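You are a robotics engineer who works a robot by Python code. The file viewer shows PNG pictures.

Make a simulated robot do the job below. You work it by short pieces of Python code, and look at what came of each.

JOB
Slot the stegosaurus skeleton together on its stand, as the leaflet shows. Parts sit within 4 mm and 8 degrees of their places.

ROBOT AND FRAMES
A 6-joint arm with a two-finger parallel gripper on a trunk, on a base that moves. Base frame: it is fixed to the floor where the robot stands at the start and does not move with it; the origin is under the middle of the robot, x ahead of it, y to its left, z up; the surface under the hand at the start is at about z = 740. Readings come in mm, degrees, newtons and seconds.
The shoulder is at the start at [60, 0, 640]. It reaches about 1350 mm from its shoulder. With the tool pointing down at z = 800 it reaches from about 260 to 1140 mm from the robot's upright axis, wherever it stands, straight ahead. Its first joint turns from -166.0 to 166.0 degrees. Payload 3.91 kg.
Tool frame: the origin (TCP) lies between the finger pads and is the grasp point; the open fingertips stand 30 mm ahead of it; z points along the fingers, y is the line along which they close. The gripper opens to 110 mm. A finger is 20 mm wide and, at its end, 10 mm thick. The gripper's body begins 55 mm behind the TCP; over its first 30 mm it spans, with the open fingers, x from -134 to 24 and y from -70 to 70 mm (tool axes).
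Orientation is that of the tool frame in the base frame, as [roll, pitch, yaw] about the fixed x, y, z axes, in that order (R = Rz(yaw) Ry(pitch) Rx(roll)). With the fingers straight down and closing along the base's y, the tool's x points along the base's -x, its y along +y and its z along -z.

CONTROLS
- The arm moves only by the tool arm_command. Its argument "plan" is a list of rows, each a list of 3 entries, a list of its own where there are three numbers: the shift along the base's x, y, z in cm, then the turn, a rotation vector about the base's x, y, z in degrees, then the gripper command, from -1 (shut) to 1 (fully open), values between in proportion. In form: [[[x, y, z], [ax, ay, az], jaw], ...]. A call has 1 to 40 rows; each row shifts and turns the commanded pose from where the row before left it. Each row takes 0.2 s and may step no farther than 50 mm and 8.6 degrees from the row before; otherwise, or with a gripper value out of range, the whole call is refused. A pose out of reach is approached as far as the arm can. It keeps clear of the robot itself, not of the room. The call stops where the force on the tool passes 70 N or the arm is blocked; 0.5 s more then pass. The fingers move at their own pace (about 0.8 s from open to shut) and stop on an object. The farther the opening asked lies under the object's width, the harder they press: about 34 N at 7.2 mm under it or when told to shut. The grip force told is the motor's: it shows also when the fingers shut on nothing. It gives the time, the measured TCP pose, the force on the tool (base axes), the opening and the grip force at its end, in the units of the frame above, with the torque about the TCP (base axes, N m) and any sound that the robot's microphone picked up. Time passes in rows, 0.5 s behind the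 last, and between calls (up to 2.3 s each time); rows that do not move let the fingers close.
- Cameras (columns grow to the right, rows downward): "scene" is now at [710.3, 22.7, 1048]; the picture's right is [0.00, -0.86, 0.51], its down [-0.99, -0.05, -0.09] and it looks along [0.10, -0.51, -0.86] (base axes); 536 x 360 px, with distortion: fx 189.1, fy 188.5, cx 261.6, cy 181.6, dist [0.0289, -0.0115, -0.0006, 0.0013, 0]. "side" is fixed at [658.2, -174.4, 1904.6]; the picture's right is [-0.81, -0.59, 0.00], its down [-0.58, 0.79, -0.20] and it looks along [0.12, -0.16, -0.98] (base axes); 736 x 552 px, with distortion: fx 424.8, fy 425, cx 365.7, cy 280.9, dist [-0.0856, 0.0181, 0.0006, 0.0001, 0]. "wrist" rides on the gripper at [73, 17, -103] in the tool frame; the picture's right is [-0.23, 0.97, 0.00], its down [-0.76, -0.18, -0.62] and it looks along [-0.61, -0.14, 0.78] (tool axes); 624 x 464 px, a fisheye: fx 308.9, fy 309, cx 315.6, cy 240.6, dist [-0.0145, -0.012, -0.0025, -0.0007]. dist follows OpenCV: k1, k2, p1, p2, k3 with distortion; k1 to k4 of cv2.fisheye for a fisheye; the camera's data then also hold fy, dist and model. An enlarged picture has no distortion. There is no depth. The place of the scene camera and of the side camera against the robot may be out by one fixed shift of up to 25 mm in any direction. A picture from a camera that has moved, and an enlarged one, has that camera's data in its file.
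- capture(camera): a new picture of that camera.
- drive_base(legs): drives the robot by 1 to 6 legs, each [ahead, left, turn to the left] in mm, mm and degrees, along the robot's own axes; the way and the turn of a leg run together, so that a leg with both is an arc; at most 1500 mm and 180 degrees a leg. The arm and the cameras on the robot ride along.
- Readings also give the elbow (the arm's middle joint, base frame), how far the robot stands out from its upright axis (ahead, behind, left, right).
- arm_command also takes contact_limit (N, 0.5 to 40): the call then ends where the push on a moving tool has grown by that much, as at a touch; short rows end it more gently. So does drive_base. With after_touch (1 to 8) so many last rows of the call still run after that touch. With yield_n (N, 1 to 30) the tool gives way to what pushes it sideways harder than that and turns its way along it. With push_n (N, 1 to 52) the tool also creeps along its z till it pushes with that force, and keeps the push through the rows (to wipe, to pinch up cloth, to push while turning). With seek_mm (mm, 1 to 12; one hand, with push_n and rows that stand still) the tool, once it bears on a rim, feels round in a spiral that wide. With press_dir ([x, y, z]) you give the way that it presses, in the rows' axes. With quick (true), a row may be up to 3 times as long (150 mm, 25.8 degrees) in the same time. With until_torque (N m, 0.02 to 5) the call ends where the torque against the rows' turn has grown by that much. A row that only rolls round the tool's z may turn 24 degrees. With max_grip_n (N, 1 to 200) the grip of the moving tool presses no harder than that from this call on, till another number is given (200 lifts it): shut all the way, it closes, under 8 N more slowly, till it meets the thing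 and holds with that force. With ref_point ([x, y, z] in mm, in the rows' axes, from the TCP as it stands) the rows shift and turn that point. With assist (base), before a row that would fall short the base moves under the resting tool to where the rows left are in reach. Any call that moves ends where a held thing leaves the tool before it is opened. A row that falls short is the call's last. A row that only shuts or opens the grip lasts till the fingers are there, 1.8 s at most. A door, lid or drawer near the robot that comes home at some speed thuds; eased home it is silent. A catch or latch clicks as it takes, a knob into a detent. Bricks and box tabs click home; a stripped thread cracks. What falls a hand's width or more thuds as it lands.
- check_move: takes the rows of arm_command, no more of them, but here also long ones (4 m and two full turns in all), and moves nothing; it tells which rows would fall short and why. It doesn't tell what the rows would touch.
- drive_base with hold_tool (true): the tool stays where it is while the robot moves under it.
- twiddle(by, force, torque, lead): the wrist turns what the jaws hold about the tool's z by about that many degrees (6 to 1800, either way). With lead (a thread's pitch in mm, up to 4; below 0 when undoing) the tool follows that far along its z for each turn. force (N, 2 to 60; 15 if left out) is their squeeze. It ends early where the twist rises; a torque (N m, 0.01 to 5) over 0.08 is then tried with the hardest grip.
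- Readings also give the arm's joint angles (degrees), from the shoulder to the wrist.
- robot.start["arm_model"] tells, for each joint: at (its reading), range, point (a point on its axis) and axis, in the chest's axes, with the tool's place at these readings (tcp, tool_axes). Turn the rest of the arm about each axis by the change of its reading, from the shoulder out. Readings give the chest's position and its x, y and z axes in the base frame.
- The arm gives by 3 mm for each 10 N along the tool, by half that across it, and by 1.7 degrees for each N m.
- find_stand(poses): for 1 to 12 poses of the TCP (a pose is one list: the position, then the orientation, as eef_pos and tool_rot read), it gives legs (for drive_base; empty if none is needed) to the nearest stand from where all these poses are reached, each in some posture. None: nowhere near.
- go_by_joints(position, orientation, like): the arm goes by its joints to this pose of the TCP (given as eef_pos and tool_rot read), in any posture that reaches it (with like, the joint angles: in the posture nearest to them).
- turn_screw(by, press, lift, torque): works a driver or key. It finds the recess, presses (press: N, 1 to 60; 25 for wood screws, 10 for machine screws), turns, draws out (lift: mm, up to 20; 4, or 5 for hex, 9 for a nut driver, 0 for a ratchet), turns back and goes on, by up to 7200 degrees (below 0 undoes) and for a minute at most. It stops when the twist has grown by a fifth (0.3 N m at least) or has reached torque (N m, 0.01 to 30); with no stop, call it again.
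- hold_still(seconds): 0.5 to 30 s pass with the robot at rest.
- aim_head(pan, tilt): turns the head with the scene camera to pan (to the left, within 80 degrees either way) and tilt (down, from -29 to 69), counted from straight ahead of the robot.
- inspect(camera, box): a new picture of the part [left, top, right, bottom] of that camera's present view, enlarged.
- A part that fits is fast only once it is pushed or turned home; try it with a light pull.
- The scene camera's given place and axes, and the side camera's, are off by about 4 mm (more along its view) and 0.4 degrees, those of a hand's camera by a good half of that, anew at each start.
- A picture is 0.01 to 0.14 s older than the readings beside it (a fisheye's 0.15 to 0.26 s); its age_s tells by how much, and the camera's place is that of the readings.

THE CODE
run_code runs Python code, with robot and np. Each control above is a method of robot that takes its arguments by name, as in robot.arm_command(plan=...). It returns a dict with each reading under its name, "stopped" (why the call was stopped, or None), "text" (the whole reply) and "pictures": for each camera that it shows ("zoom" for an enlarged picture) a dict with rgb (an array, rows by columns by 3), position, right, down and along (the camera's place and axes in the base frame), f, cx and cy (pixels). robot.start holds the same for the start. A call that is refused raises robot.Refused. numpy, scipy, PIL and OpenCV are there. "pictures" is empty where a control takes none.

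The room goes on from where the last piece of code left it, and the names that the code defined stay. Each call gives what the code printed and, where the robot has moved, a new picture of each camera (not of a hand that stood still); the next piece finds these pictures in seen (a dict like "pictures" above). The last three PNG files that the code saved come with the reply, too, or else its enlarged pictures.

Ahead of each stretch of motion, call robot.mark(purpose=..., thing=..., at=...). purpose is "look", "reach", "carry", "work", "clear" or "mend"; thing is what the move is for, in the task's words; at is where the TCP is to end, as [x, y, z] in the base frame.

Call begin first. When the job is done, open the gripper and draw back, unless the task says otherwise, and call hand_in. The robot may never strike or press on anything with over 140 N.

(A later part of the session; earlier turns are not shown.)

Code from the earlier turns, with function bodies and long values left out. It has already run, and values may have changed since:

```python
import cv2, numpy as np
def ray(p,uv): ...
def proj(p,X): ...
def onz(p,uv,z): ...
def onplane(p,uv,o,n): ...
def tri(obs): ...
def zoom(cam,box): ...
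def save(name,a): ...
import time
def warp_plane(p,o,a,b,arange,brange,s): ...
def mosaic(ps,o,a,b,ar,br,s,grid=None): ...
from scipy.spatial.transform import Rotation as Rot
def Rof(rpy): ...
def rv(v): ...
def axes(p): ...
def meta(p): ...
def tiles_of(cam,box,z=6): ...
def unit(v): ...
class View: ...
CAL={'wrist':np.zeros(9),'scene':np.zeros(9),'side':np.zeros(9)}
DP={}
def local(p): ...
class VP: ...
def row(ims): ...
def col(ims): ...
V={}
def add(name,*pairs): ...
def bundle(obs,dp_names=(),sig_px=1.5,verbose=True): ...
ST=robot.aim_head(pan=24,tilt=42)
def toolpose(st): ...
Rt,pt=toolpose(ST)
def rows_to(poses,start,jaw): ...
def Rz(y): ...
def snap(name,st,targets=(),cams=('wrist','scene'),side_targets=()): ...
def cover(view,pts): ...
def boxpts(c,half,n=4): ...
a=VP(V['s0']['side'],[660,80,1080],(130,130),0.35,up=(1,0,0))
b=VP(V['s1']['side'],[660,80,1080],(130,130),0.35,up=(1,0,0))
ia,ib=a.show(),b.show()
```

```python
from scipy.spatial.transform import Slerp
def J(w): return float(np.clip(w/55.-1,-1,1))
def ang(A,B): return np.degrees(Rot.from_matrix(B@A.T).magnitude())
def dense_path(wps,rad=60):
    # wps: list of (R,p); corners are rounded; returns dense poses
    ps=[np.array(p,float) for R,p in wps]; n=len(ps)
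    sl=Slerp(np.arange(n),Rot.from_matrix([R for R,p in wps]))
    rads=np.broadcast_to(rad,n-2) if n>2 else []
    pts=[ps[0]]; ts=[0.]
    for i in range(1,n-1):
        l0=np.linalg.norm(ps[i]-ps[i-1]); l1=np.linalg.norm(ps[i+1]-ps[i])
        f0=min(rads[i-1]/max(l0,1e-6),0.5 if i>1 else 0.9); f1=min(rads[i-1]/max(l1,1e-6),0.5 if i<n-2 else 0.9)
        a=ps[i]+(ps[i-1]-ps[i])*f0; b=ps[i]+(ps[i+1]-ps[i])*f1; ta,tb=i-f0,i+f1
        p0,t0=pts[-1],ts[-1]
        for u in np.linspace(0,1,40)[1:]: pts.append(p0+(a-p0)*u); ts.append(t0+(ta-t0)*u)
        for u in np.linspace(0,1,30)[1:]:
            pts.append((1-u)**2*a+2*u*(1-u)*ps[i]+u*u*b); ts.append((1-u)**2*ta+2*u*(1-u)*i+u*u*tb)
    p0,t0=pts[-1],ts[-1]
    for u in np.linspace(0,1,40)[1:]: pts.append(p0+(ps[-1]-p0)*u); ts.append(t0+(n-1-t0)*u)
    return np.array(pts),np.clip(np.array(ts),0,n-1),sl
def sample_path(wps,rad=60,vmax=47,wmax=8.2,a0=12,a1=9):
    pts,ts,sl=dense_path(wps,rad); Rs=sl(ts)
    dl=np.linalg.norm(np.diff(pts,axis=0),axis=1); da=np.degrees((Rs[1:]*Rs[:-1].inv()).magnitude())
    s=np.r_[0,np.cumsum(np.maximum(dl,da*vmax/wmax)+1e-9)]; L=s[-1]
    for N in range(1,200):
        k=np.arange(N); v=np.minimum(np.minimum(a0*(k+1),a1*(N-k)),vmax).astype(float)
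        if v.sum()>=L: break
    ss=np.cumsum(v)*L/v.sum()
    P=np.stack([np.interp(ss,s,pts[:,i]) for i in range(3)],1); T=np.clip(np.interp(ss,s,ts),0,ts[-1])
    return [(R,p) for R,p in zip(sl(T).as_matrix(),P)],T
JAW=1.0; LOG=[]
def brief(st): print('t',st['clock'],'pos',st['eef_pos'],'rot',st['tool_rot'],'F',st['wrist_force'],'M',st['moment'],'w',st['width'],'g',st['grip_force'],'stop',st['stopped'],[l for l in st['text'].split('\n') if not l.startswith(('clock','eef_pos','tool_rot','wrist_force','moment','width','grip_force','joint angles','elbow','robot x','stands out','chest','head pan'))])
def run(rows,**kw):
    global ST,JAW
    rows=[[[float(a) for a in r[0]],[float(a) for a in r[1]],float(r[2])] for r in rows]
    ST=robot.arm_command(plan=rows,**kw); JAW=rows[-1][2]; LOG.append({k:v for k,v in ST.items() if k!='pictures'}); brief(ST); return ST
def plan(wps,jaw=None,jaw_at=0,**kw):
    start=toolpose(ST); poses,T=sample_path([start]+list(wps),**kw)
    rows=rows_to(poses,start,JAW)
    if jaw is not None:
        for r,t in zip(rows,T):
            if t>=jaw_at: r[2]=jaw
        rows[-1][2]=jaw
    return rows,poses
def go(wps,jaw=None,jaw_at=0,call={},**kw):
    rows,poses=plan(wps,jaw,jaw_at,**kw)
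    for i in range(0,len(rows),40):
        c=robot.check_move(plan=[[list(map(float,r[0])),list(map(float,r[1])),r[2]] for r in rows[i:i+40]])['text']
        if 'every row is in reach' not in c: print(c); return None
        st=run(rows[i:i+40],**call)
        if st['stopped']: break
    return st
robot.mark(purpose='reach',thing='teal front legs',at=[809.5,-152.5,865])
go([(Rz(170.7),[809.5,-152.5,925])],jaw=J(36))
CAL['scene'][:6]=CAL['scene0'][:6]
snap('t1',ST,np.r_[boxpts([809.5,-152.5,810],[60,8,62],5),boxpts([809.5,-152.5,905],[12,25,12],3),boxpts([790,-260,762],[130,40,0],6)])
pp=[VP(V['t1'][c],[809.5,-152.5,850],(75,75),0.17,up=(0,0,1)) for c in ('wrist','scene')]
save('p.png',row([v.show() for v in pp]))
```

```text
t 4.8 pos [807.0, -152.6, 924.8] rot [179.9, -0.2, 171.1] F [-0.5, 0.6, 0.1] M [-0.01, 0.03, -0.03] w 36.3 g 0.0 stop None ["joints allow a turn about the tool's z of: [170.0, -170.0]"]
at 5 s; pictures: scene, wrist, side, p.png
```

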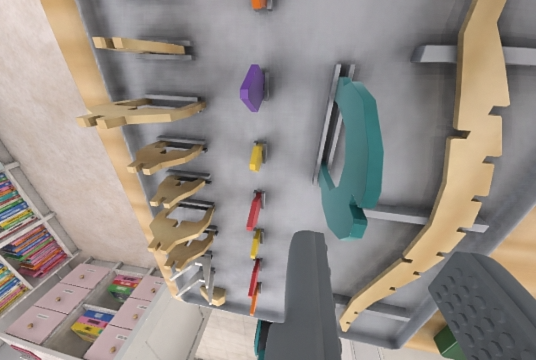

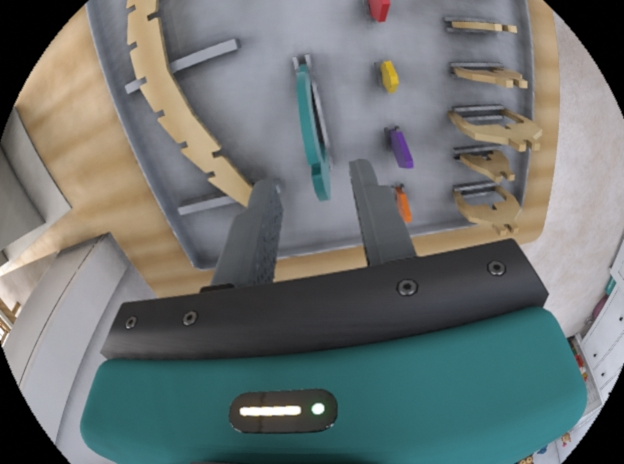

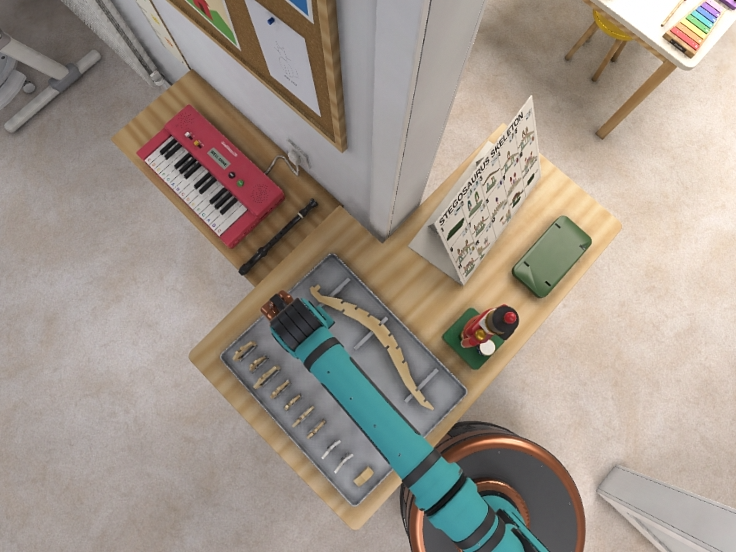

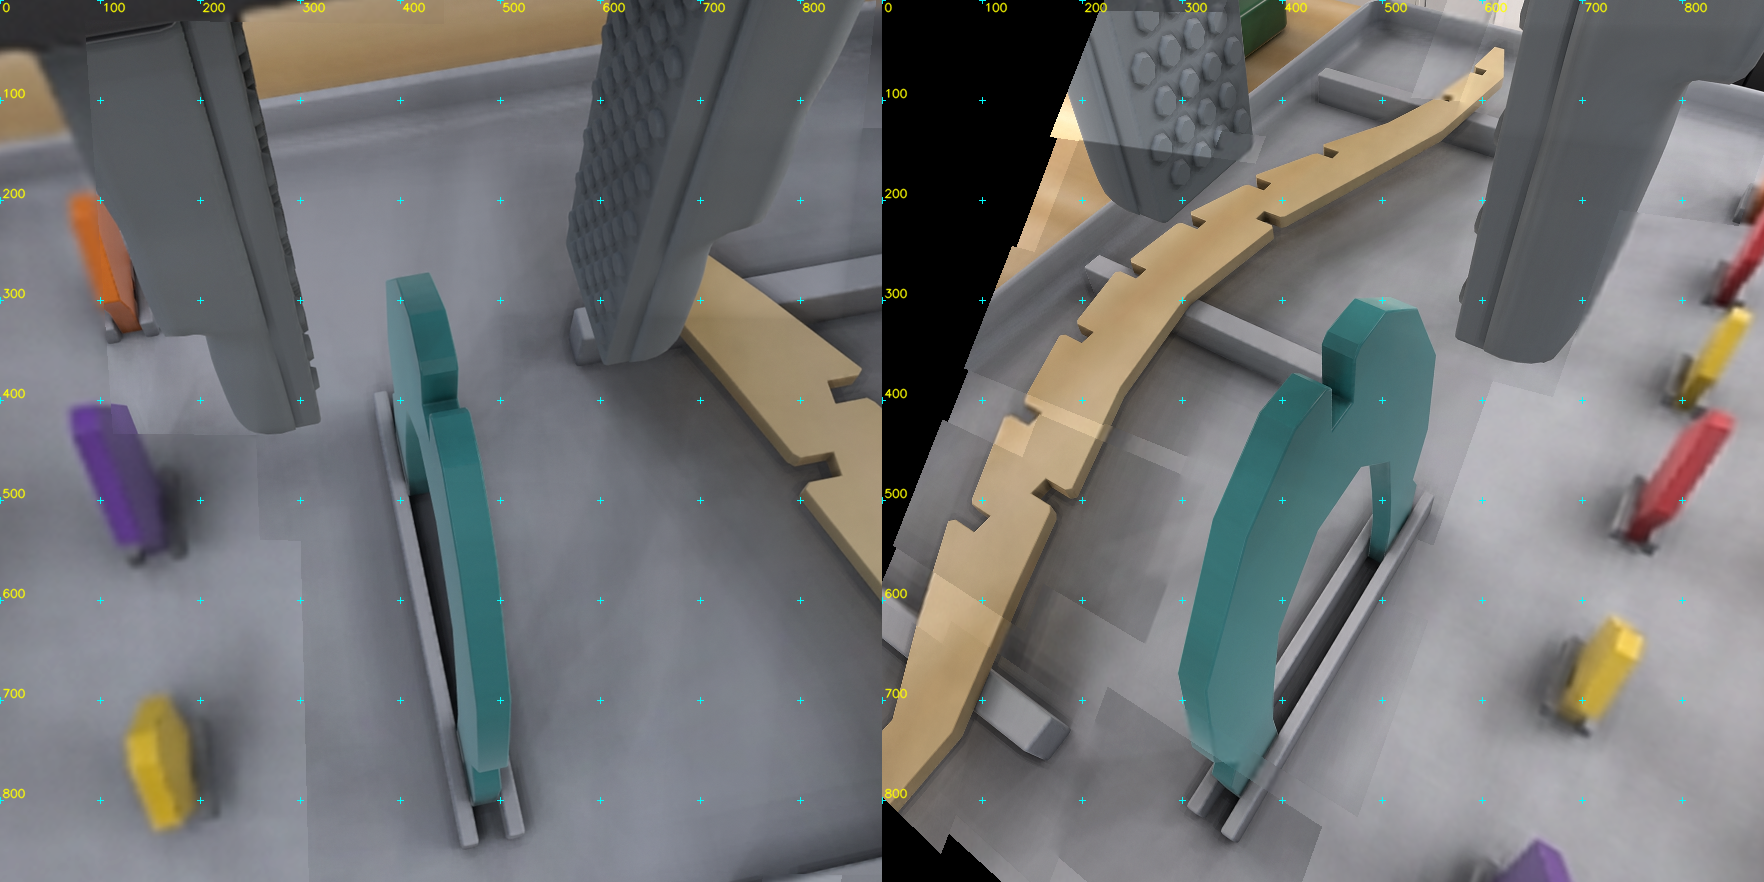

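```python
Rt,pt=toolpose(ST)
for k in ('scene','wrist'):
    p=V['t1'][k].base; print(k,Rt.T@(p['position']-pt)); print(np.round(Rt.T@axes(p),4).tolist())
print(ST['head pan, tilt'])
# tool frame is derived from the wrist camera's given pose
w0=V['s0']['wrist']; R00,p00=toolpose(robot.start)
W_R=Rot.from_matrix([Rof(s['tool_rot']).T@v.R0 for s,v in ((robot.start,w0),(ST,V['t1']['wrist']))]).mean().as_matrix()
W_P=np.array([73.4,18.0,-104.2])
def tool_from(vw): R=vw.R0@W_R.T; return R,vw.P0-R@W_P
Rt1,pt1=tool_from(V['t1']['wrist']); print(pt1,Rot.from_matrix(Rt1).as_euler('xyz',degrees=True))
S_R=Rt1.T@V['t1']['scene'].R0; S_P=Rt1.T@(V['t1']['scene'].P0+CAL['scene0'][6:]-pt1); print(S_P)
CAL['scene'][:]=0; CAL['scene'][:6]=CAL['scene0'][:6]
def tool_of(name):
    R,p=tool_from(V[name]['wrist']); d=DP.get(name)
    return (R,p) if d is None else (rv(d[3:])@R,p+d[:3])
def pose(s):
    if s.cam=='side':
        c=CAL['side']; return s.R0@rv(c[3:6]),s.P0+s.R0@c[:3]+c[6:9]
    if s.cam=='scene' and s.name=='s0':
        c=CAL['scene0']; return s.R0@rv(c[3:6]),s.P0+s.R0@c[:3]+c[6:9]
    R,p=tool_of(s.name); c=CAL[s.cam]; Rc,pc=(W_R,W_P) if s.cam=='wrist' else (S_R,S_P)
    return R@Rc@rv(c[3:6]),p+R@(pc+Rc@c[:3])
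View.pose=pose
def equalize(view):
    for t in view.tiles:
        if 'eq' in t: continue
        h,w=t['rgb'].shape[:2]; u,v=np.meshgrid(np.arange(20,w-20,12),np.arange(20,h-20,12))
        rays=ray(local(t),np.stack([u.ravel(),v.ravel()],1)); q=proj(local(view.base),rays)
        H,W=view.base['rgb'].shape[:2]; ok=(q[:,0]>1)&(q[:,0]<W-2)&(q[:,1]>1)&(q[:,1]<H-2)
        a=cv2.GaussianBlur(t['rgb'],(0,0),4)[v.ravel(),u.ravel()][ok].astype(float)
        b=cv2.remap(view.base['rgb'],q[:,0].astype(np.float32)[None],q[:,1].astype(np.float32)[None],cv2.INTER_LINEAR)[0][ok].astype(float)
        m=(a.min(1)>25)&(a.max(1)<245)&(b.min(1)>15)
        gn=np.median(b[m]/a[m],axis=0) if m.sum()>30 else np.ones(3)
        t['rgb']=np.clip(t['rgb']*gn,0,255).astype(np.uint8); t['eq']=gn
_cover=cover
def cover(view,pts): _cover(view,pts); equalize(view)
tray=np.r_[boxpts([750,-120,750],[230,190,0],16),boxpts([800,10,810],[170,50,40],8)]
for c in ('wrist','scene'): cover(V['t1'][c],tray)
for vs in V.values():
    for v in vs.values(): equalize(v)
print([len(V['t1'][c].tiles) for c in ('wrist','scene')])
def rect(view,o,a,b,ar,br,s,grid=10):
    # view rectified on a plane
    o=np.asarray(o,float);a=np.asarray(a,float);b=np.asarray(b,float)
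    c=o+a*np.mean(ar)+b*np.mean(br); half=np.hypot(ar[1]-ar[0],br[1]-br[0])/2*1.15
    vp=VP(view,c,half,max(0.7/s,half/1100))
    return mosaic([vp.pic()],o,a,b,ar,br,s,grid)
th=np.radians(-9.3); EX=np.array([np.cos(th),np.sin(th),0]); EY=np.array([-np.sin(th),np.cos(th),0]); EZ=np.array([0,0,1.])
SO=np.array([700,-240,762.5])
save('sp1.png',col([rect(V['s0']['side'],SO,-EX,-EY,(-230,10),(70,-40),6),rect(V['s0']['side'],SO,-EX,-EY,(10,250),(70,-40),6)]))
save('sp2.png',col([rect(V['t1']['wrist'],SO,-EX,-EY,(-230,10),(70,-40),6),rect(V['t1']['scene'],SO,-EX,-EY,(-230,10),(70,-40),6)]))
```

```text
scene [-48.52  20.7  -19.73]
[[0.0012, 0.8662, 0.4997], [-0.9835, -0.0893, 0.157], [0.1805, -0.4916, 0.8518]]
wrist [  72.45   17.74 -105.12]
[[-0.2283, -0.7614, -0.6068], [0.9735, -0.1782, -0.1426], [0.0004, -0.6234, 0.7819]]
[10.4, 30.0]
[ 808.02 -153.14  925.83] [179.93  -0.12 171.05]
[-54.82  32.55 -16.11]
[18, 52]
at 5 s; pictures: sp1.png, sp2.png
```

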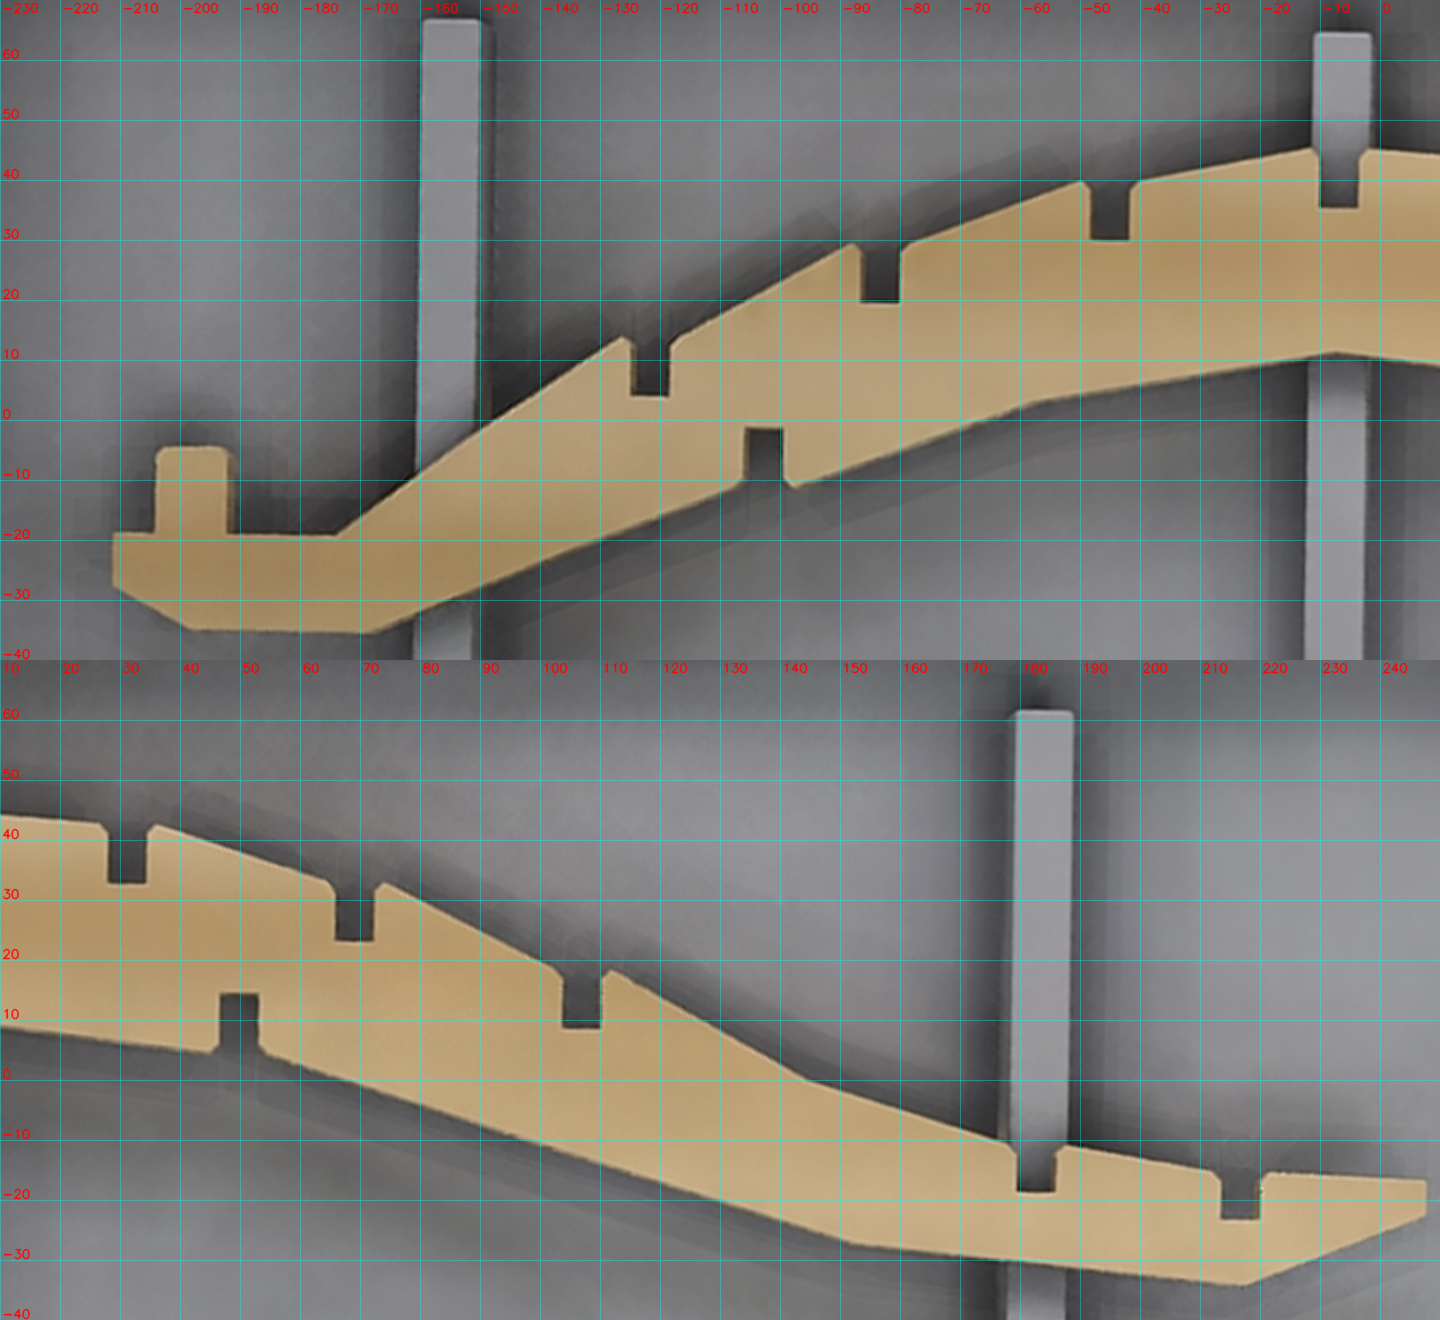

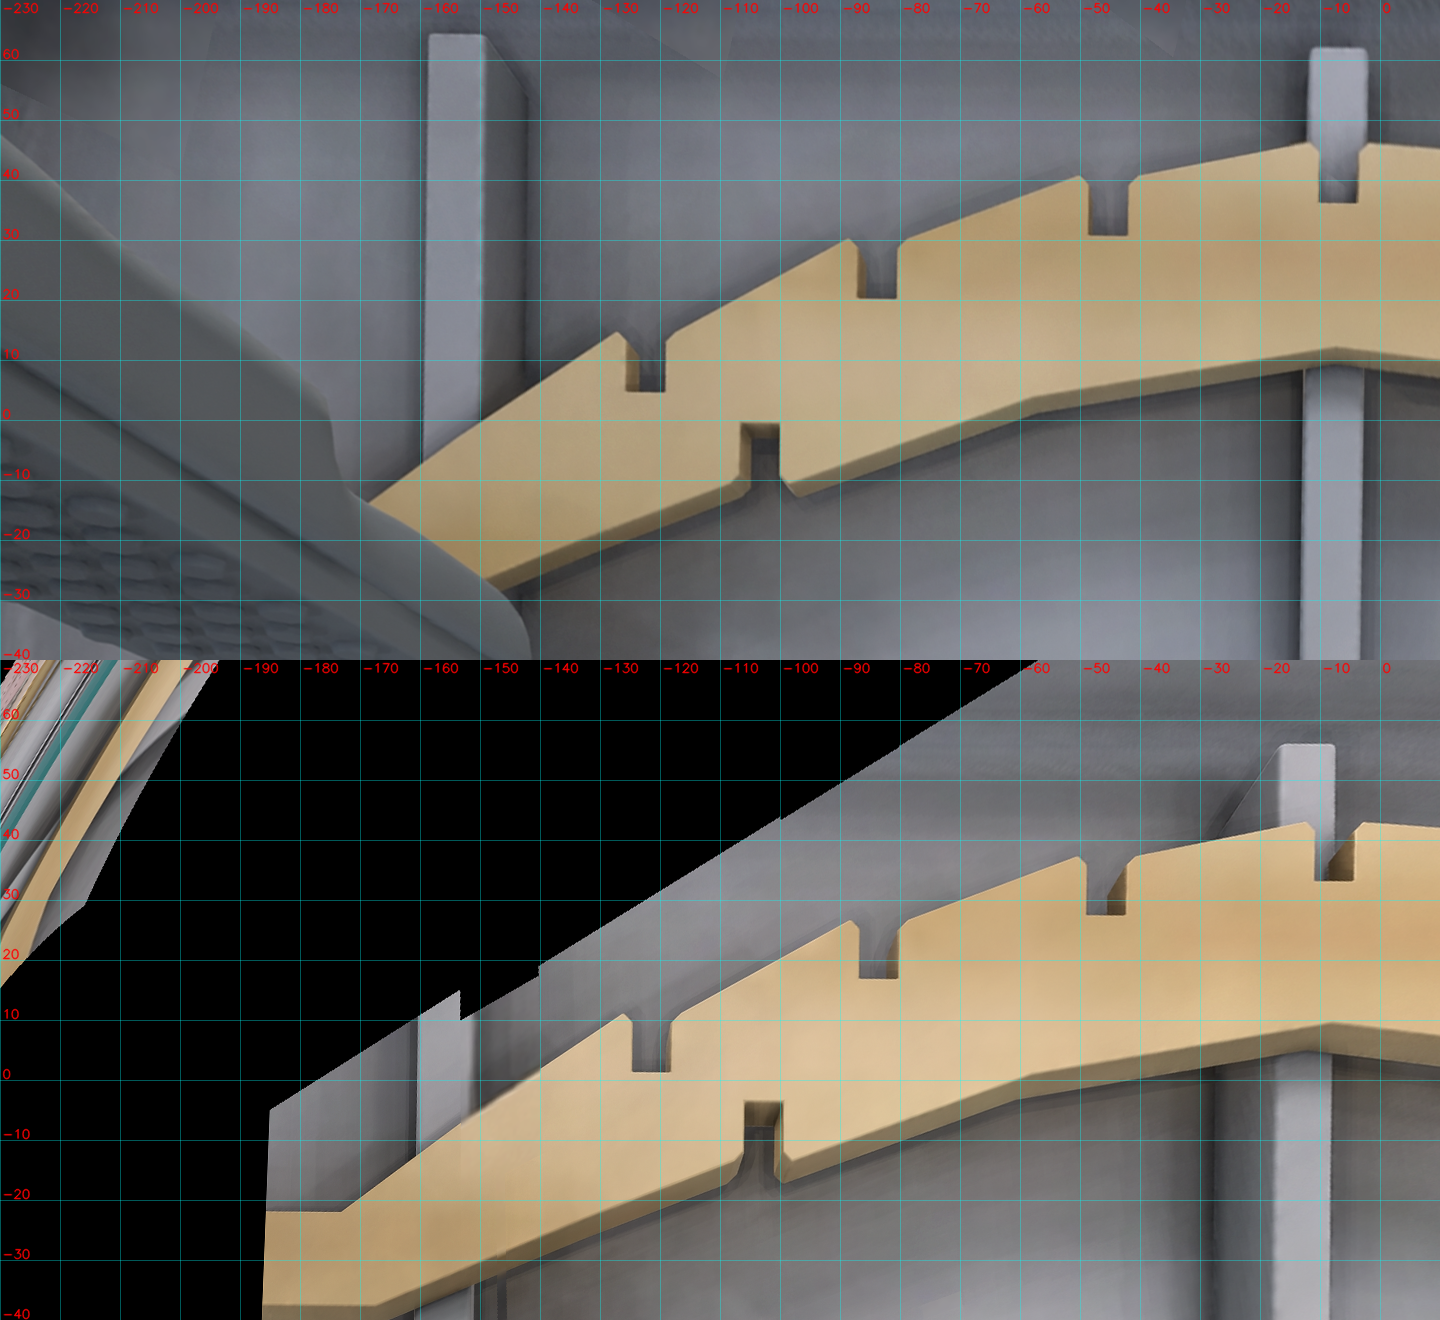

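```python
th=np.radians(-9.7); EX=np.array([np.cos(th),np.sin(th),0]); EY=np.array([-np.sin(th),np.cos(th),0])
a=rect(V['s0']['scene'],[810,-149.5,745],-EX,EZ,(-65,65),(150,-5),6.5)
b=rect(V['s0']['scene'],[612.1,-114.8,745],-EX,EZ,(-65,65),(150,-5),6.5)
save('legs.png',row([a,b]))
```

```text
at 5 s; pictures: legs.png
```

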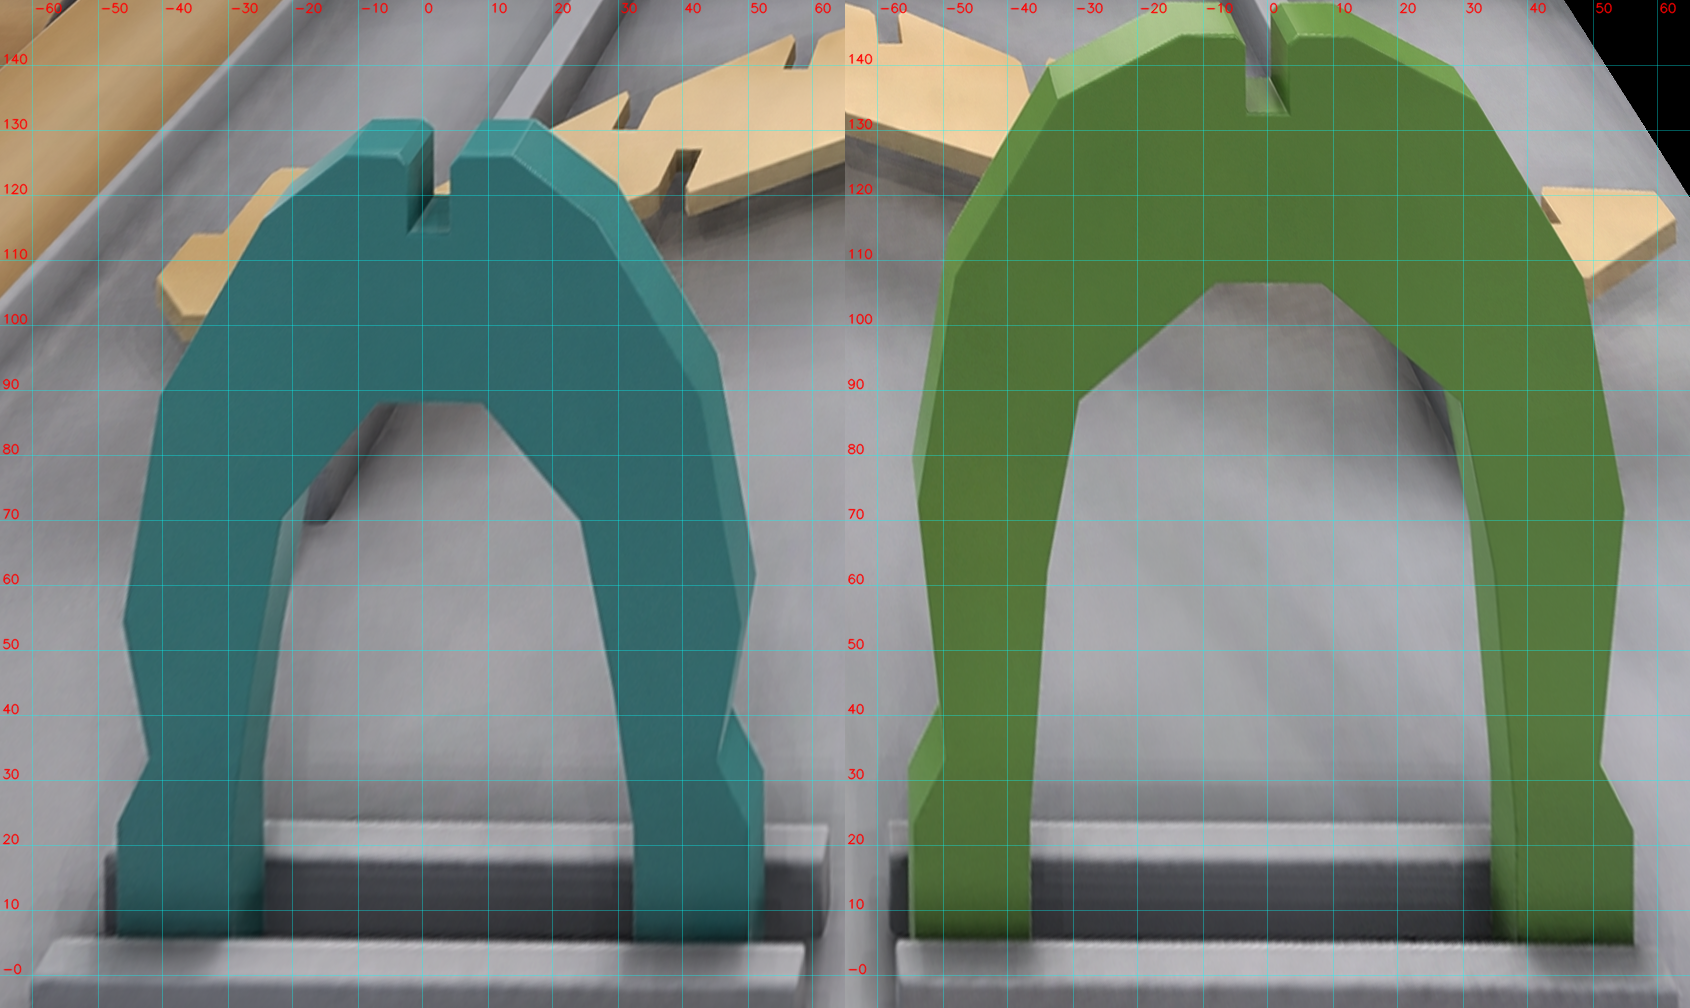

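```python
from scipy.ndimage import map_coordinates, distance_transform_edt, gaussian_filter1d
def sym(half): 
    h=np.asarray(half,float).reshape(-1,2); return np.r_[h,(h*[-1,1])[::-1]]
SW=3.25; CH=1.6
def leg_poly(q):
    top,dn,a1,a2,b2,a3,b3,a4,b4,a5,b5,fo,fb,fi,a6,b6,a7,b7,a8,b8=q
    return sym([(SW,top-dn),(SW,top-CH),(SW+CH,top),(a1,top),(a2,b2),(a3,b3),(a4,b4),(a5,b5),(fo,fb),(fo,1.5),(fo-1.5,0),(fi+1.5,0),(fi,1.5),(fi,fb),(a6,b6),(a7,b7),(a8,b8)])
def spine_poly(q):
    sa=q[0:9].copy(); sb=q[9:18]; la=q[18:20]; lb=q[20:22]; o=q[22:]
    def top(i,d): return [(sa[i]-SW-CH,sb[i]+d),(sa[i]-SW,sb[i]+d-CH),(sa[i]-SW,sb[i]),(sa[i]+SW,sb[i]),(sa[i]+SW,sb[i]+d-CH),(sa[i]+SW+CH,sb[i]+d)]
    def bot(i,d=10): return [(la[i]+SW+CH,lb[i]-d),(la[i]+SW,lb[i]-d+CH),(la[i]+SW,lb[i]),(la[i]-SW,lb[i]),(la[i]-SW,lb[i]-d+CH),(la[i]-SW-CH,lb[i]-d)]
    na,nb,p0,p1,pt_,ne,k1,k2,ta,tb1,tb2,u1,u2,v1,v2,m1,m2,n1,n2,c1,c2,c3,c4=o
    P=[(na,nb),(p0,nb),(p0,pt_-1.5),(p0+1.5,pt_),(p1-1.5,pt_),(p1,pt_-1.5),(p1,nb),(ne,nb)]
    for i in range(7): P+=top(i,10)
    P+=[(k1,k2)]+top(7,8)+top(8,8)+[(ta,tb1),(ta,tb2),(u1,u2),(v1,v2)]+bot(1)+[(m1,m2),(n1,n2)]+bot(0)+[(c1,c2),(c3,c2),(na,c4)]
    return np.array(P)
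def frame(a,b): a=unit(a); b=unit(b); return np.stack([a,np.cross(b,a),b],1)
class Obj:
    def __init__(s,name,fn,q,R,p,t=6.,zmin=None,held=False):
        s.name=name; s.fn=fn; s.q=np.array(q,float); s.R=np.array(R,float); s.p=np.array(p,float); s.t=t; s.zmin=zmin; s.held=held; s.d=np.zeros(6); s.parent=None; s.hole=False
    def poly(s): return s.fn(s.q)
    def rel(s): return s.R@rv(s.d[3:]),s.p+s.R@s.d[:3]
    def bake(s): s.R,s.p=s.rel(); s.d=np.zeros(6)
    def pose(s,name=None):
        R,p=s.rel()
        if s.held: A,t=tool_of(name); return A@R,t+A@p
        if s.parent is not None: A,t=s.parent.pose(name); return A@R,t+A@p
        return R,p
    def W(s,L,name=None): R,p=s.pose(name); return np.asarray(L,float)@R.T+p
    def sdf(s):
        P=s.poly(); key=P.round(2).tobytes()
        if getattr(s,'_k',None)!=key:
            lo=P.min(0)-5; sz=((P.max(0)+5-lo)/0.2).astype(int); m=np.zeros((sz[1],sz[0]),np.uint8)
            cv2.fillPoly(m,[np.round((P-lo)/0.2*16).astype(np.int32)],1,cv2.LINE_8,4)
            s._s=(lo,(cv2.distanceTransform(1-m,2,5)-cv2.distanceTransform(m,2,5))*0.2+0.1); s._k=key
        return s._s
    def blocks(s,X,C,name,margin):
        R,p=s.pose(name); x=(X-p)@R; c=(C-p)@R; d=c-x; L=np.linalg.norm(d,axis=1); d=d/L[:,None]
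        lo,F=s.sdf(); P=s.poly(); bl=np.array([P[:,0].min(),-s.t/2,P[:,1].min()])-margin; bh=np.array([P[:,0].max(),s.t/2,P[:,1].max()])+margin
        dd=np.where(np.abs(d)<1e-9,1e-9,d); t0=(bl-x)/dd; t1=(bh-x)/dd
        a=np.maximum(np.minimum(t0,t1).max(1),0); b=np.minimum(np.maximum(t0,t1).min(1),L); out=np.zeros(len(X),bool); k=np.where(b>a)[0]
        if len(k):
            tt=a[k,None]+(b-a)[k,None]*np.linspace(0,1,48)**1.5; y=x[k,None]+d[k,None]*tt[...,None]
            v=map_coordinates(F,[(y[...,2]-lo[1])/0.2,(y[...,0]-lo[0])/0.2],order=1,mode='nearest'); out[k]=v.min(1)<margin
        return out
def edge_samples(o,step):
    P=o.poly(); n=len(P); S=[]
    for i in range(n):
        j=(i+1)%n; L=np.linalg.norm(P[j]-P[i])
        if L>2.5:
            m=max(2,int(L/step)) if L<14 else max(int(14/step),int(L/step/2)); e=min(0.9/L,0.4)
            for u in np.linspace(e,1-e,m):
                for sd in ((1,) if o.hole else (-1,1)): S.append((i,j,u,sd,0))
        if o.hole: continue
        a=unit(P[i]-P[i-1]); b=unit(P[j]-P[i])
        for sd in np.linspace(-.6,.6,max(3,int(o.t/step*0.7))): S.append((i,i,0,sd,1 if a@b<0.87 else 2))
    return np.array(S)
def sample_pts(o,S,P=None):
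    P=o.poly() if P is None else P; i=S[:,0].astype(int); j=S[:,1].astype(int); ab=P[i]+(P[j]-P[i])*S[:,2:3]
    L=np.stack([ab[:,0],S[:,3]*o.t/2,ab[:,1]],1); T=np.stack([(P[j]-P[i])[:,0],(i==j)*1.,(P[j]-P[i])[:,1]],1)
    return L,T/np.linalg.norm(T,axis=1,keepdims=True)
def hand_blocks(X,C,name):
    R,p=tool_of(name); w=V[name]['wrist'].st['width']; x=(X-p)@R; c=(C-p)@R; d=c-x; out=np.zeros(len(X),bool)
    d=np.where(np.abs(d)<1e-9,1e-9,d)
    boxes=[([-26,-85,-150],[26,85,-53])]
    for sg in (1,-1):
        for (y0,y1,z0,z1,xx) in ((w/2-0.5,w/2+12,12,32,12),(w/2-0.5,w/2+20,-60,14,13.5)):
            boxes.append(([-xx,min(sg*y0,sg*y1),z0],[xx,max(sg*y0,sg*y1),z1]))
    for lo,hi in boxes:
        t0=(np.array(lo)-x)/d; t1=(np.array(hi)-x)/d; out|=np.minimum(np.maximum(t0,t1).min(1),1)>np.maximum(np.minimum(t0,t1).max(1),0)
    return out
def visible(vp,o,others,step=1.5):
    name=vp.view.name; S=edge_samples(o,step); L,T=sample_pts(o,S); R,p=o.pose(name); X=L@R.T+p; pic=vp.pic(); C=pic['position']
    uv=proj(pic,X); ok=(uv[:,0]>6)&(uv[:,0]<vp.W-7)&(uv[:,1]>6)&(uv[:,1]<vp.H-7)&((X-C)@pic['along']>5)
    if o.zmin is not None: ok&=L[:,2]>o.zmin
    if getattr(o,'mask',None) is not None: ok&=o.mask(L)
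    # shallow corners count only on the silhouette
    P=o.poly(); k=np.where(S[:,4]==2)[0]; i=S[k,0].astype(int); c=(C-p)@R; v=c[[0,2]]-P[i]
    cr=lambda a,b:a[:,0]*b[:,1]-a[:,1]*b[:,0]
    ok[k]&=cr(P[i]-P[i-1],v)*cr(P[(i+1)%len(P)]-P[i],v)<0
    S,L,T,X,uv=S[ok],L[ok],T[ok],X[ok],uv[ok]
    if not len(S): return S,X,uv,uv
    hid=np.zeros(len(S),bool) if o.hole else o.blocks(X,C,name,-0.12)
    for b in others:
        if b is not o and not b.hole: hid|=b.blocks(X,C,name,0.5)
    if 'wrist' in V[name]: hid|=hand_blocks(X,C,name)
    t=proj(pic,X+0.2*T@R.T)-uv; tl=np.linalg.norm(t,axis=1); hid|=tl<0.2*vp.f/np.linalg.norm(X-C,axis=1)*0.15
    t=t/np.maximum(tl,1e-9)[:,None]
    return S[~hid],X[~hid],uv[~hid],t[~hid]
def measure(vp,o,others,rng,step=1.5,thr=1.5):
    S,X,uv,t=visible(vp,o,others,step)
    if not len(S): return None
    if not hasattr(vp,'fl'): vp.fl=[cv2.GaussianBlur(vp.rgb[...,c].astype(np.float32),(0,0),0.8) for c in range(3)]
    nn=np.stack([-t[:,1],t[:,0]],1); ppm=vp.f/np.linalg.norm(X-vp.pic()['position'],axis=1)
    r=np.maximum(rng*ppm,2.5); M=int(np.ceil(r.max()))+3; ks=np.arange(-M,M+.01,0.5); js=np.array([-3,-1.5,0,1.5,3])
    G=uv[:,None,None]+nn[:,None,None]*ks[None,:,None,None]+t[:,None,None]*js[None,None,:,None]
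    prof=np.stack([map_coordinates(f,[G[...,1],G[...,0]],order=1,mode='nearest').mean(2) for f in vp.fl],-1)
    gr=gaussian_filter1d(prof,2.0,axis=1,order=1)*2; lum=gr.mean(-1,keepdims=True)
    gm=np.sqrt(lum[...,0]**2+2*((gr-lum)**2).sum(-1))
    pk=np.zeros_like(gm,bool); pk[:,1:-1]=(gm[:,1:-1]>=gm[:,:-2])&(gm[:,1:-1]>gm[:,2:]); pk&=(np.abs(ks)[None]<=r[:,None])&(gm>thr)
    sc=np.where(pk,np.sqrt(gm)*np.exp(-0.5*(ks[None]/(0.6*r[:,None]))**2),0); b=sc.argmax(1); ar=np.arange(len(b)); ok=sc[ar,b]>0; b=np.clip(b,1,len(ks)-2)
    y0,y1,y2=gm[ar,b-1],gm[ar,b],gm[ar,b+1]; off=ks[b]+0.5*np.clip(0.5*(y0-y2)/np.minimum(y0-2*y1+y2,-1e-9),-1,1)
    wgt=np.clip(y1/6,0.25,1)
    return dict(vp=vp,o=o,S=S[ok],q=(uv+nn*off[:,None])[ok],n=nn[ok],ppm=ppm[ok],w=wgt[ok],tot=len(S))
def resid(m):
    L,_=sample_pts(m['o'],m['S']); return ((m['vp'].proj(m['o'].W(L,m['vp'].view.name))-m['q'])*m['n']).sum(1)/m['ppm']
def fit(pairs,free,rngs=(2,1,.6,.4),step=1.5,verbose=True,sig=0.15):
    # pairs: (vp,[objects to fit],[occluders]); free: (array, indices, sigma) about their present values
    free=[(a,np.atleast_1d(np.arange(len(a)) if i is None else i),s) for a,i,s in free]
    x0=np.concatenate([a[i] for a,i,s in free]); sg=np.concatenate([np.broadcast_to(s,len(i)) for a,i,s in free]).astype(float)
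    def put(x):
        k=0
        for a,i,s in free: a[i]=x[k:k+len(i)]; k+=len(i)
    x=x0.copy()
    for rng in rngs:
        ms=[m for vp,os_,oc in pairs for o in os_ for m in [measure(vp,o,list(os_)+list(oc),rng,step)] if m is not None and len(m['S'])]
        w=np.concatenate([m['w']/(sig*(2.5 if m['vp'].view.cam=='side' else 1)) for m in ms])/3.
        def f(x): put(x); return np.concatenate([resid(m) for m in ms])
        r=f(x); Jm=np.stack([(f(x+0.01*e)-r)/0.01 for e in np.eye(len(x))],1); dx=np.zeros(len(x))
        for it in range(12):
            e=r+Jm@dx; ww=w**2/(1+(e/max(0.1,rng*0.25))**2)
            Hs=Jm.T@(Jm*ww[:,None])+np.diag(1/sg**2); dx=-np.linalg.solve(Hs,Jm.T@(ww*r)+(x-x0)/sg**2)
        x=x+dx; put(x)
    sd=np.sqrt(np.diag(np.linalg.inv(Hs)))
    if verbose:
        print('  '.join('%s/%s/%s n%d/%d med%.2f'%(m['vp'].view.name,m['vp'].view.cam[:2],m['o'].name,len(m['S']),m['tot'],np.median(np.abs(resid(m)))) for m in ms))
    return sd
def overlay(vp,objs,occ=(),gain=1.0,step=1.0,colr=(255,0,255)):
    a=vp.show(False,gain)
    for o in objs:
        S,X,uv,t=visible(vp,o,list(objs)+list(occ),step)
        for q in uv: cv2.circle(a,(int(q[0]*16),int(q[1]*16)),14,colr,-1,cv2.LINE_AA,4)
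    return a
# spine, in a frame with vertical slots
def rot2(P,d): c,s=np.cos(np.radians(d)),np.sin(np.radians(d)); P=np.array(P,float)-[-6.9,0]; return P@np.array([[c,s],[-s,c]])
sl=rot2([(-121.7,4.1),(-83.3,19.6),(-45.1,30.1),(-6.9,35.5),(31.1,32.8),(69,23.2),(106.9,8.6),(182.6,-18.6),(216.6,-23.1)],0.6); lg=rot2([(-102.7,-1.3),(49.7,14.4)],0.6)
oo=rot2([(-211.3,-18.7),(-204.2,-19),(-191.2,-19),(-198,-4.3),(-174,-19.2),(144.5,0),(247.6,-16.7),(247.6,-22.5),(217.5,-34.2),(152,-27.3),(-7.3,11.2),(-58,3),(-168,-35.4),(-198.3,-34.8),(-211.3,-27.5)],0.6)
q=np.r_[sl[:,0],sl[:,1],lg[:,0],lg[:,1],oo[0],oo[1,0],oo[2,0],oo[3,1],oo[4,0],oo[5],oo[6],oo[7,1],oo[8],oo[9],oo[10],oo[11],oo[12],oo[13,0],oo[14,1]]
def hv(d): return np.array([np.cos(np.radians(d)),np.sin(np.radians(d)),0])
spine=Obj('spine',spine_poly,q,frame(-hv(-9.9),-hv(80.1)),SO+6.9*hv(-9.3)-[0,0,3])
teal=Obj('teal',leg_poly,[126,12,13,25.5,116,41.4,89,47.5,54,43.7,33,48.7,23,30.8,28,44,22.9,70,8,88],frame(-EX,EZ),np.array([810,-149.5,745])-1.3*EX-3*EY,zmin=14)
green=Obj('green',leg_poly,[144.5,12,13,32.3,134.6,48.2,107.3,54.3,72,50.4,32.7,55.4,22.7,37.4,34.5,62,29.4,88.3,8,106.4],frame(-EX,EZ),np.array([612.1,-114.8,745])-0.4*EX-3*EY,zmin=14)
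ALL=[spine,teal,green]
PV={('s0','side'):[VP(V['s0']['side'],[700,-200,780],(260,110),0.3,up=(0,-1,0))],
    ('s0','scene'):[VP(V['s0']['scene'],[720,-170,800],(270,130),0.25,up=(0,-1,0))],
    ('s0','wrist'):[VP(V['s0']['wrist'],[600,-170,800],(170,110),0.22,up=(0,-1,0))],
    ('t1','wrist'):[VP(V['t1']['wrist'],[770,-190,780],(140,130),0.15,up=(1,0,0))],
    ('t1','scene'):[VP(V['t1']['scene'],[790,-190,790],(150,150),0.16,up=(-1,0,0))]}
DP['t1']=np.zeros(6)
pairs=[(v[0],ALL,[]) for v in PV.values()]
sd=fit([(PV['t1','scene'][0],ALL,[])],[(CAL['scene'],range(6),[5,5,5,.5,.5,.5])],rngs=(5,4,3,2,1.5,1))
print(CAL['scene'])
save('o1.png',row([cv2.resize(overlay(PV['t1',c][0],ALL),None,fx=.5,fy=.5,interpolation=cv2.INTER_AREA) for c in ('wrist','scene')]))
```

```text
t1/sc/spine n491/555 med0.10  t1/sc/teal n276/289 med0.18
[-0.75 -0.13  0.3  -0.29  0.26 -0.21  0.    0.    0.  ]
at 5 s; pictures: o1.png
```

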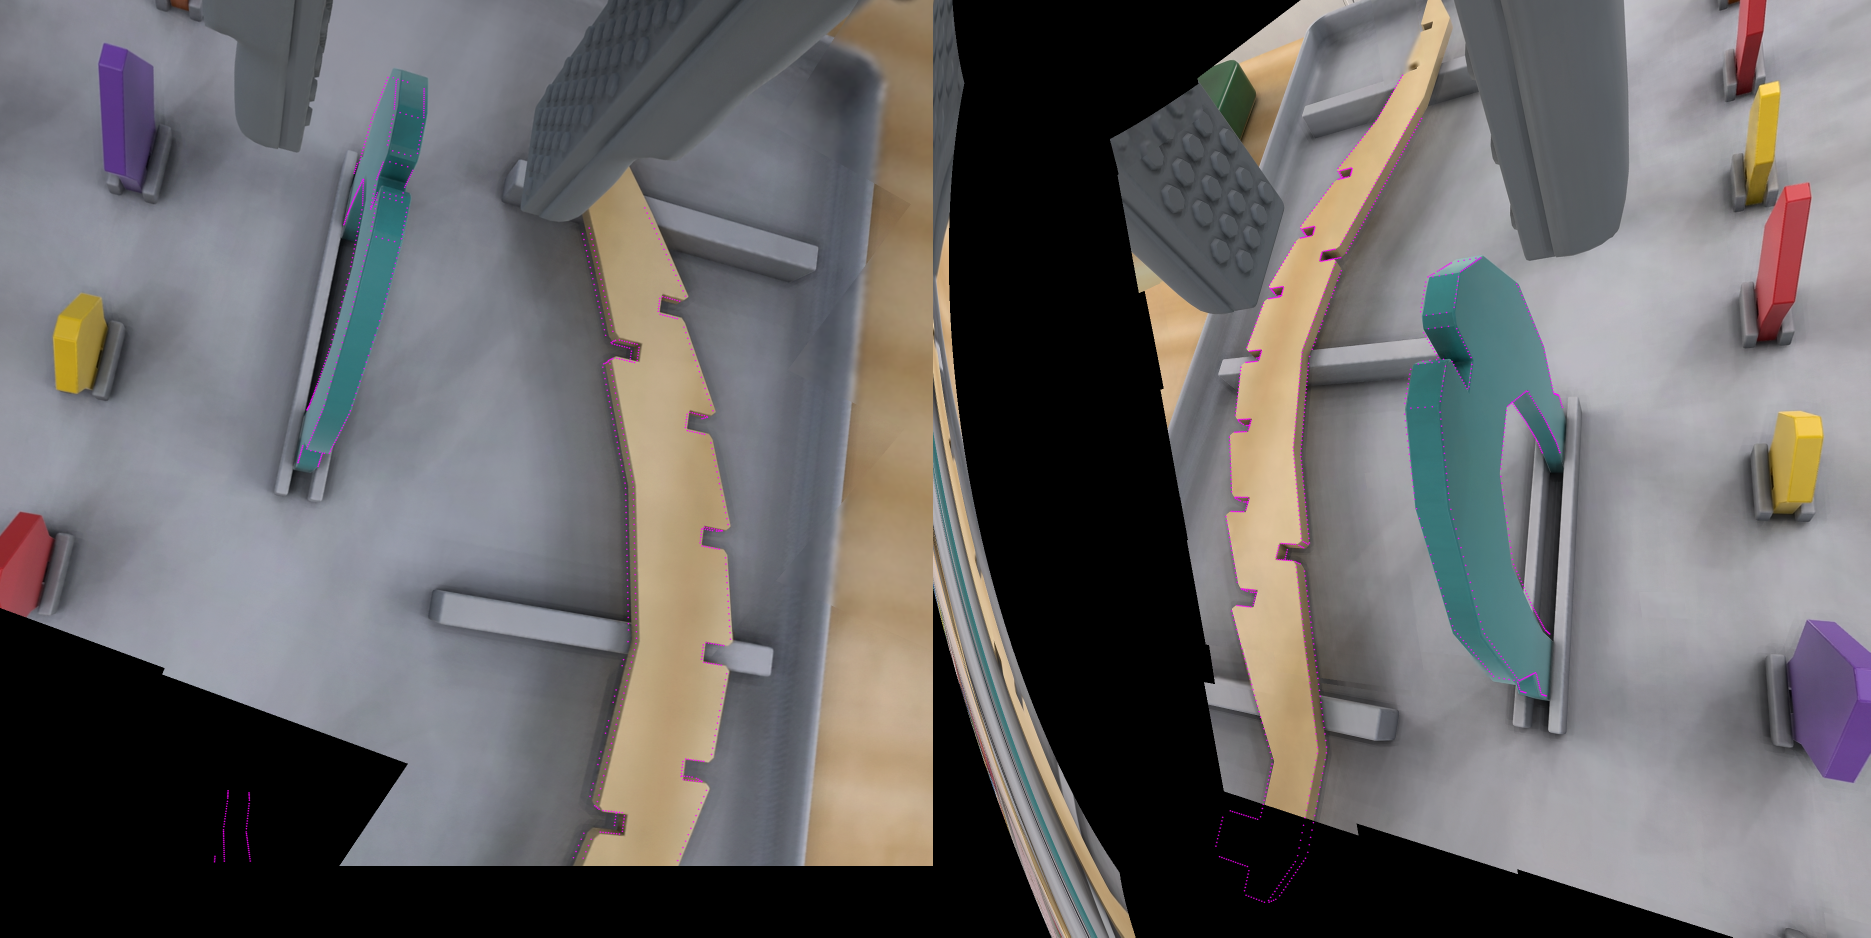

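```python
_visible=visible
def visible(vp,o,others,step=1.5):
    S,X,uv,t=_visible(vp,o,others,step)
    if not len(S): return S,X,uv,t
    if not hasattr(vp,'ok2'): vp.ok2=cv2.erode(vp.ok.astype(np.uint8),np.ones((15,15),np.uint8))>0
    k=vp.ok2[uv[:,1].astype(int),uv[:,0].astype(int)]; return S[k],X[k],uv[k],t[k]
def fit(pairs,free,rngs=(2,1,.6,.4),step=1.5,verbose=True,sig=0.15):
    fr=[(f[0],np.atleast_1d(np.arange(len(f[0])) if f[1] is None else np.array(list(f[1]))),f[2],f[3] if len(f)>3 else None) for f in free]
    x=np.concatenate([a[i] for a,i,s,m in fr]); x0=np.concatenate([a[i] if m is None else np.broadcast_to(m,len(i)) for a,i,s,m in fr])
    sg=np.concatenate([np.broadcast_to(s,len(i)) for a,i,s,m in fr]).astype(float)
    def put(x):
        k=0
        for a,i,s,m in fr: a[i]=x[k:k+len(i)]; k+=len(i)
    for rng in rngs:
        ms=[m for vp,os_,oc in pairs for o in os_ for m in [measure(vp,o,list(os_)+list(oc),rng,step)] if m is not None and len(m['S'])]
        w=np.concatenate([m['w']/(sig*(2.5 if m['vp'].view.cam=='side' else 1)) for m in ms])/2.
        def f(x): put(x); return np.concatenate([resid(m) for m in ms])
        r=f(x); Jm=np.stack([(f(x+0.01*e)-r)/0.01 for e in np.eye(len(x))],1); dx=np.zeros(len(x))
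        for it in range(12):
            e=r+Jm@dx; ww=w**2/(1+(e/max(0.1,rng*0.25))**2)
            Hs=Jm.T@(Jm*ww[:,None])+np.diag(1/sg**2); dx=-np.linalg.solve(Hs,Jm.T@(ww*r)+(x-x0)/sg**2)
        x=x+dx; put(x)
    sd=np.sqrt(np.diag(np.linalg.inv(Hs)))
    if verbose:
        print('  '.join('%s/%s/%s n%d/%d med%.2f'%(m['vp'].view.name,m['vp'].view.cam[:2],m['o'].name,len(m['S']),m['tot'],np.median(np.abs(resid(m)))) for m in ms))
    return sd
SP6=[3,3,3,2,2,2]; SDP=[.7,.7,.7,.12,.12,.12]
fit([(PV['t1','wrist'][0],ALL,[])],[(DP['t1'],None,[3,3,3,.3,.3,.3])],rngs=(3,2,1.5,1))
fit([(PV['t1','scene'][0],ALL,[])],[(CAL['scene'],range(6),[5,5,5,.5,.5,.5])],rngs=(3,2,1.5,1))
print(DP,CAL['scene'])
t0=time.time()
free=[(CAL['wrist'],range(6),[2,2,2,.25,.25,.25],0),(CAL['scene'],range(6),[8,8,8,1,1,1]),(CAL['scene0'],range(6),[8,8,8,1,1,1]),(CAL['side'],range(6),[8,8,8,1,1,1]),(DP['t1'],None,SDP,0)]+[(o.d,None,SP6) for o in ALL]+[(o.q,None,0.7) for o in ALL]
sd=fit(pairs,free,rngs=(1.5,1.2,1,.8,.6,.5,.4,.4))
print(time.time()-t0); print(CAL,DP,sd[:30])
for o in ALL: o.bake(); print(o.name,o.p,o.R.round(4).tolist(),o.q)
```

```text
t1/wr/spine n309/309 med0.15  t1/wr/teal n250/253 med0.06
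t1/sc/spine n502/508 med0.11  t1/sc/teal n280/293 med0.18
{'t1': array([-1.18,  0.5 , -1.27, -0.02, -0.22,  0.18])} [-0.46 -0.8  -1.35 -0.48  0.16 -0.01  0.    0.    0.  ]
s0/si/spine n637/654 med0.08  s0/si/teal n216/220 med0.09  s0/si/green n211/212 med0.07  s0/sc/spine n418/423 med0.06  s0/sc/teal n305/307 med0.07  s0/sc/green n316/320 med0.08  s0/wr/spine n368/369 med0.04  s0/wr/green n313/319 med0.09  t1/wr/spine n332/337 med0.04  t1/wr/teal n244/246 med0.04  t1/sc/spine n511/517 med0.05  t1/sc/teal n279/288 med0.05
7.245750427246094
{'wrist': array([ 0.64, -0.58,  0.58, -0.16, -0.13, -0.04,  0.  ,  0.  ,  0.  ]), 'scene': array([-0.6 ,  0.3 , -0.83, -0.33,  0.24, -0.08,  0.  ,  0.  ,  0.  ]), 'side': array([-1.66,  0.88, -0.79,  0.07,  0.2 , -0.1 ,  8.77, 11.06, -2.45]), 'scene0': array([-1.28,  0.24, -0.09, -0.36,  0.23, -0.36,  9.06, 10.16, -2.53])} {'t1': array([ 0.25, -0.17, -0.66,  0.11, -0.  ,  0.06])} [1.32 1.35 1.31 0.13 0.12 0.16 1.29 1.37 1.35 0.17 0.15 0.12 1.37 1.34 1.3  0.13 0.14 0.16 3.55 2.71 1.66 0.14 0.18 0.14 0.53 0.5  0.56 0.05 0.06 0.04]
spine [ 706.83 -241.3   759.93] [[-0.9853, -0.0007, -0.1706], [0.1706, -0.0058, -0.9853], [-0.0003, -1.0, 0.0058]] [-114.79  -76.65  -38.52   -0.38   37.68   75.73  113.76  189.86  223.93    2.72   18.53   29.4    35.26   33.09   23.88    9.7   -16.66  -20.81  -95.85
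   56.63   -2.11   15.19 -204.09  -21.02 -197.05 -184.02   -6.47 -167.51  151.55    1.62  254.9   -13.98  -19.78  224.85  -31.61  159.1   -25.31   -0.44
   11.56  -50.92    2.62 -161.46  -36.81 -191.2   -29.78]
teal [ 808.71 -152.92  745.81] [[-0.9846, -0.1746, -0.0001], [0.1746, -0.9846, 0.0048], [-0.0009, 0.0047, 1.0]] [125.91  11.65  13.06  25.93 116.04  41.82  89.11  47.89  53.86  43.86  33.01  48.96  22.73  31.33  28.33  44.05  23.2   70.06   8.03  88.27]
green [ 611.24 -117.85  745.55] [[-0.9845, -0.1752, 0.0002], [0.1752, -0.9845, 0.0046], [-0.0006, 0.0045, 1.0]] [144.3   11.9   12.77  32.06 134.27  47.94 107.29  54.    71.86  49.99  32.97  54.96  22.96  37.31  34.31  62.03  29.23  88.31   8.05 106.54]
at 5 s; pictures: none, as the robot has not moved
```

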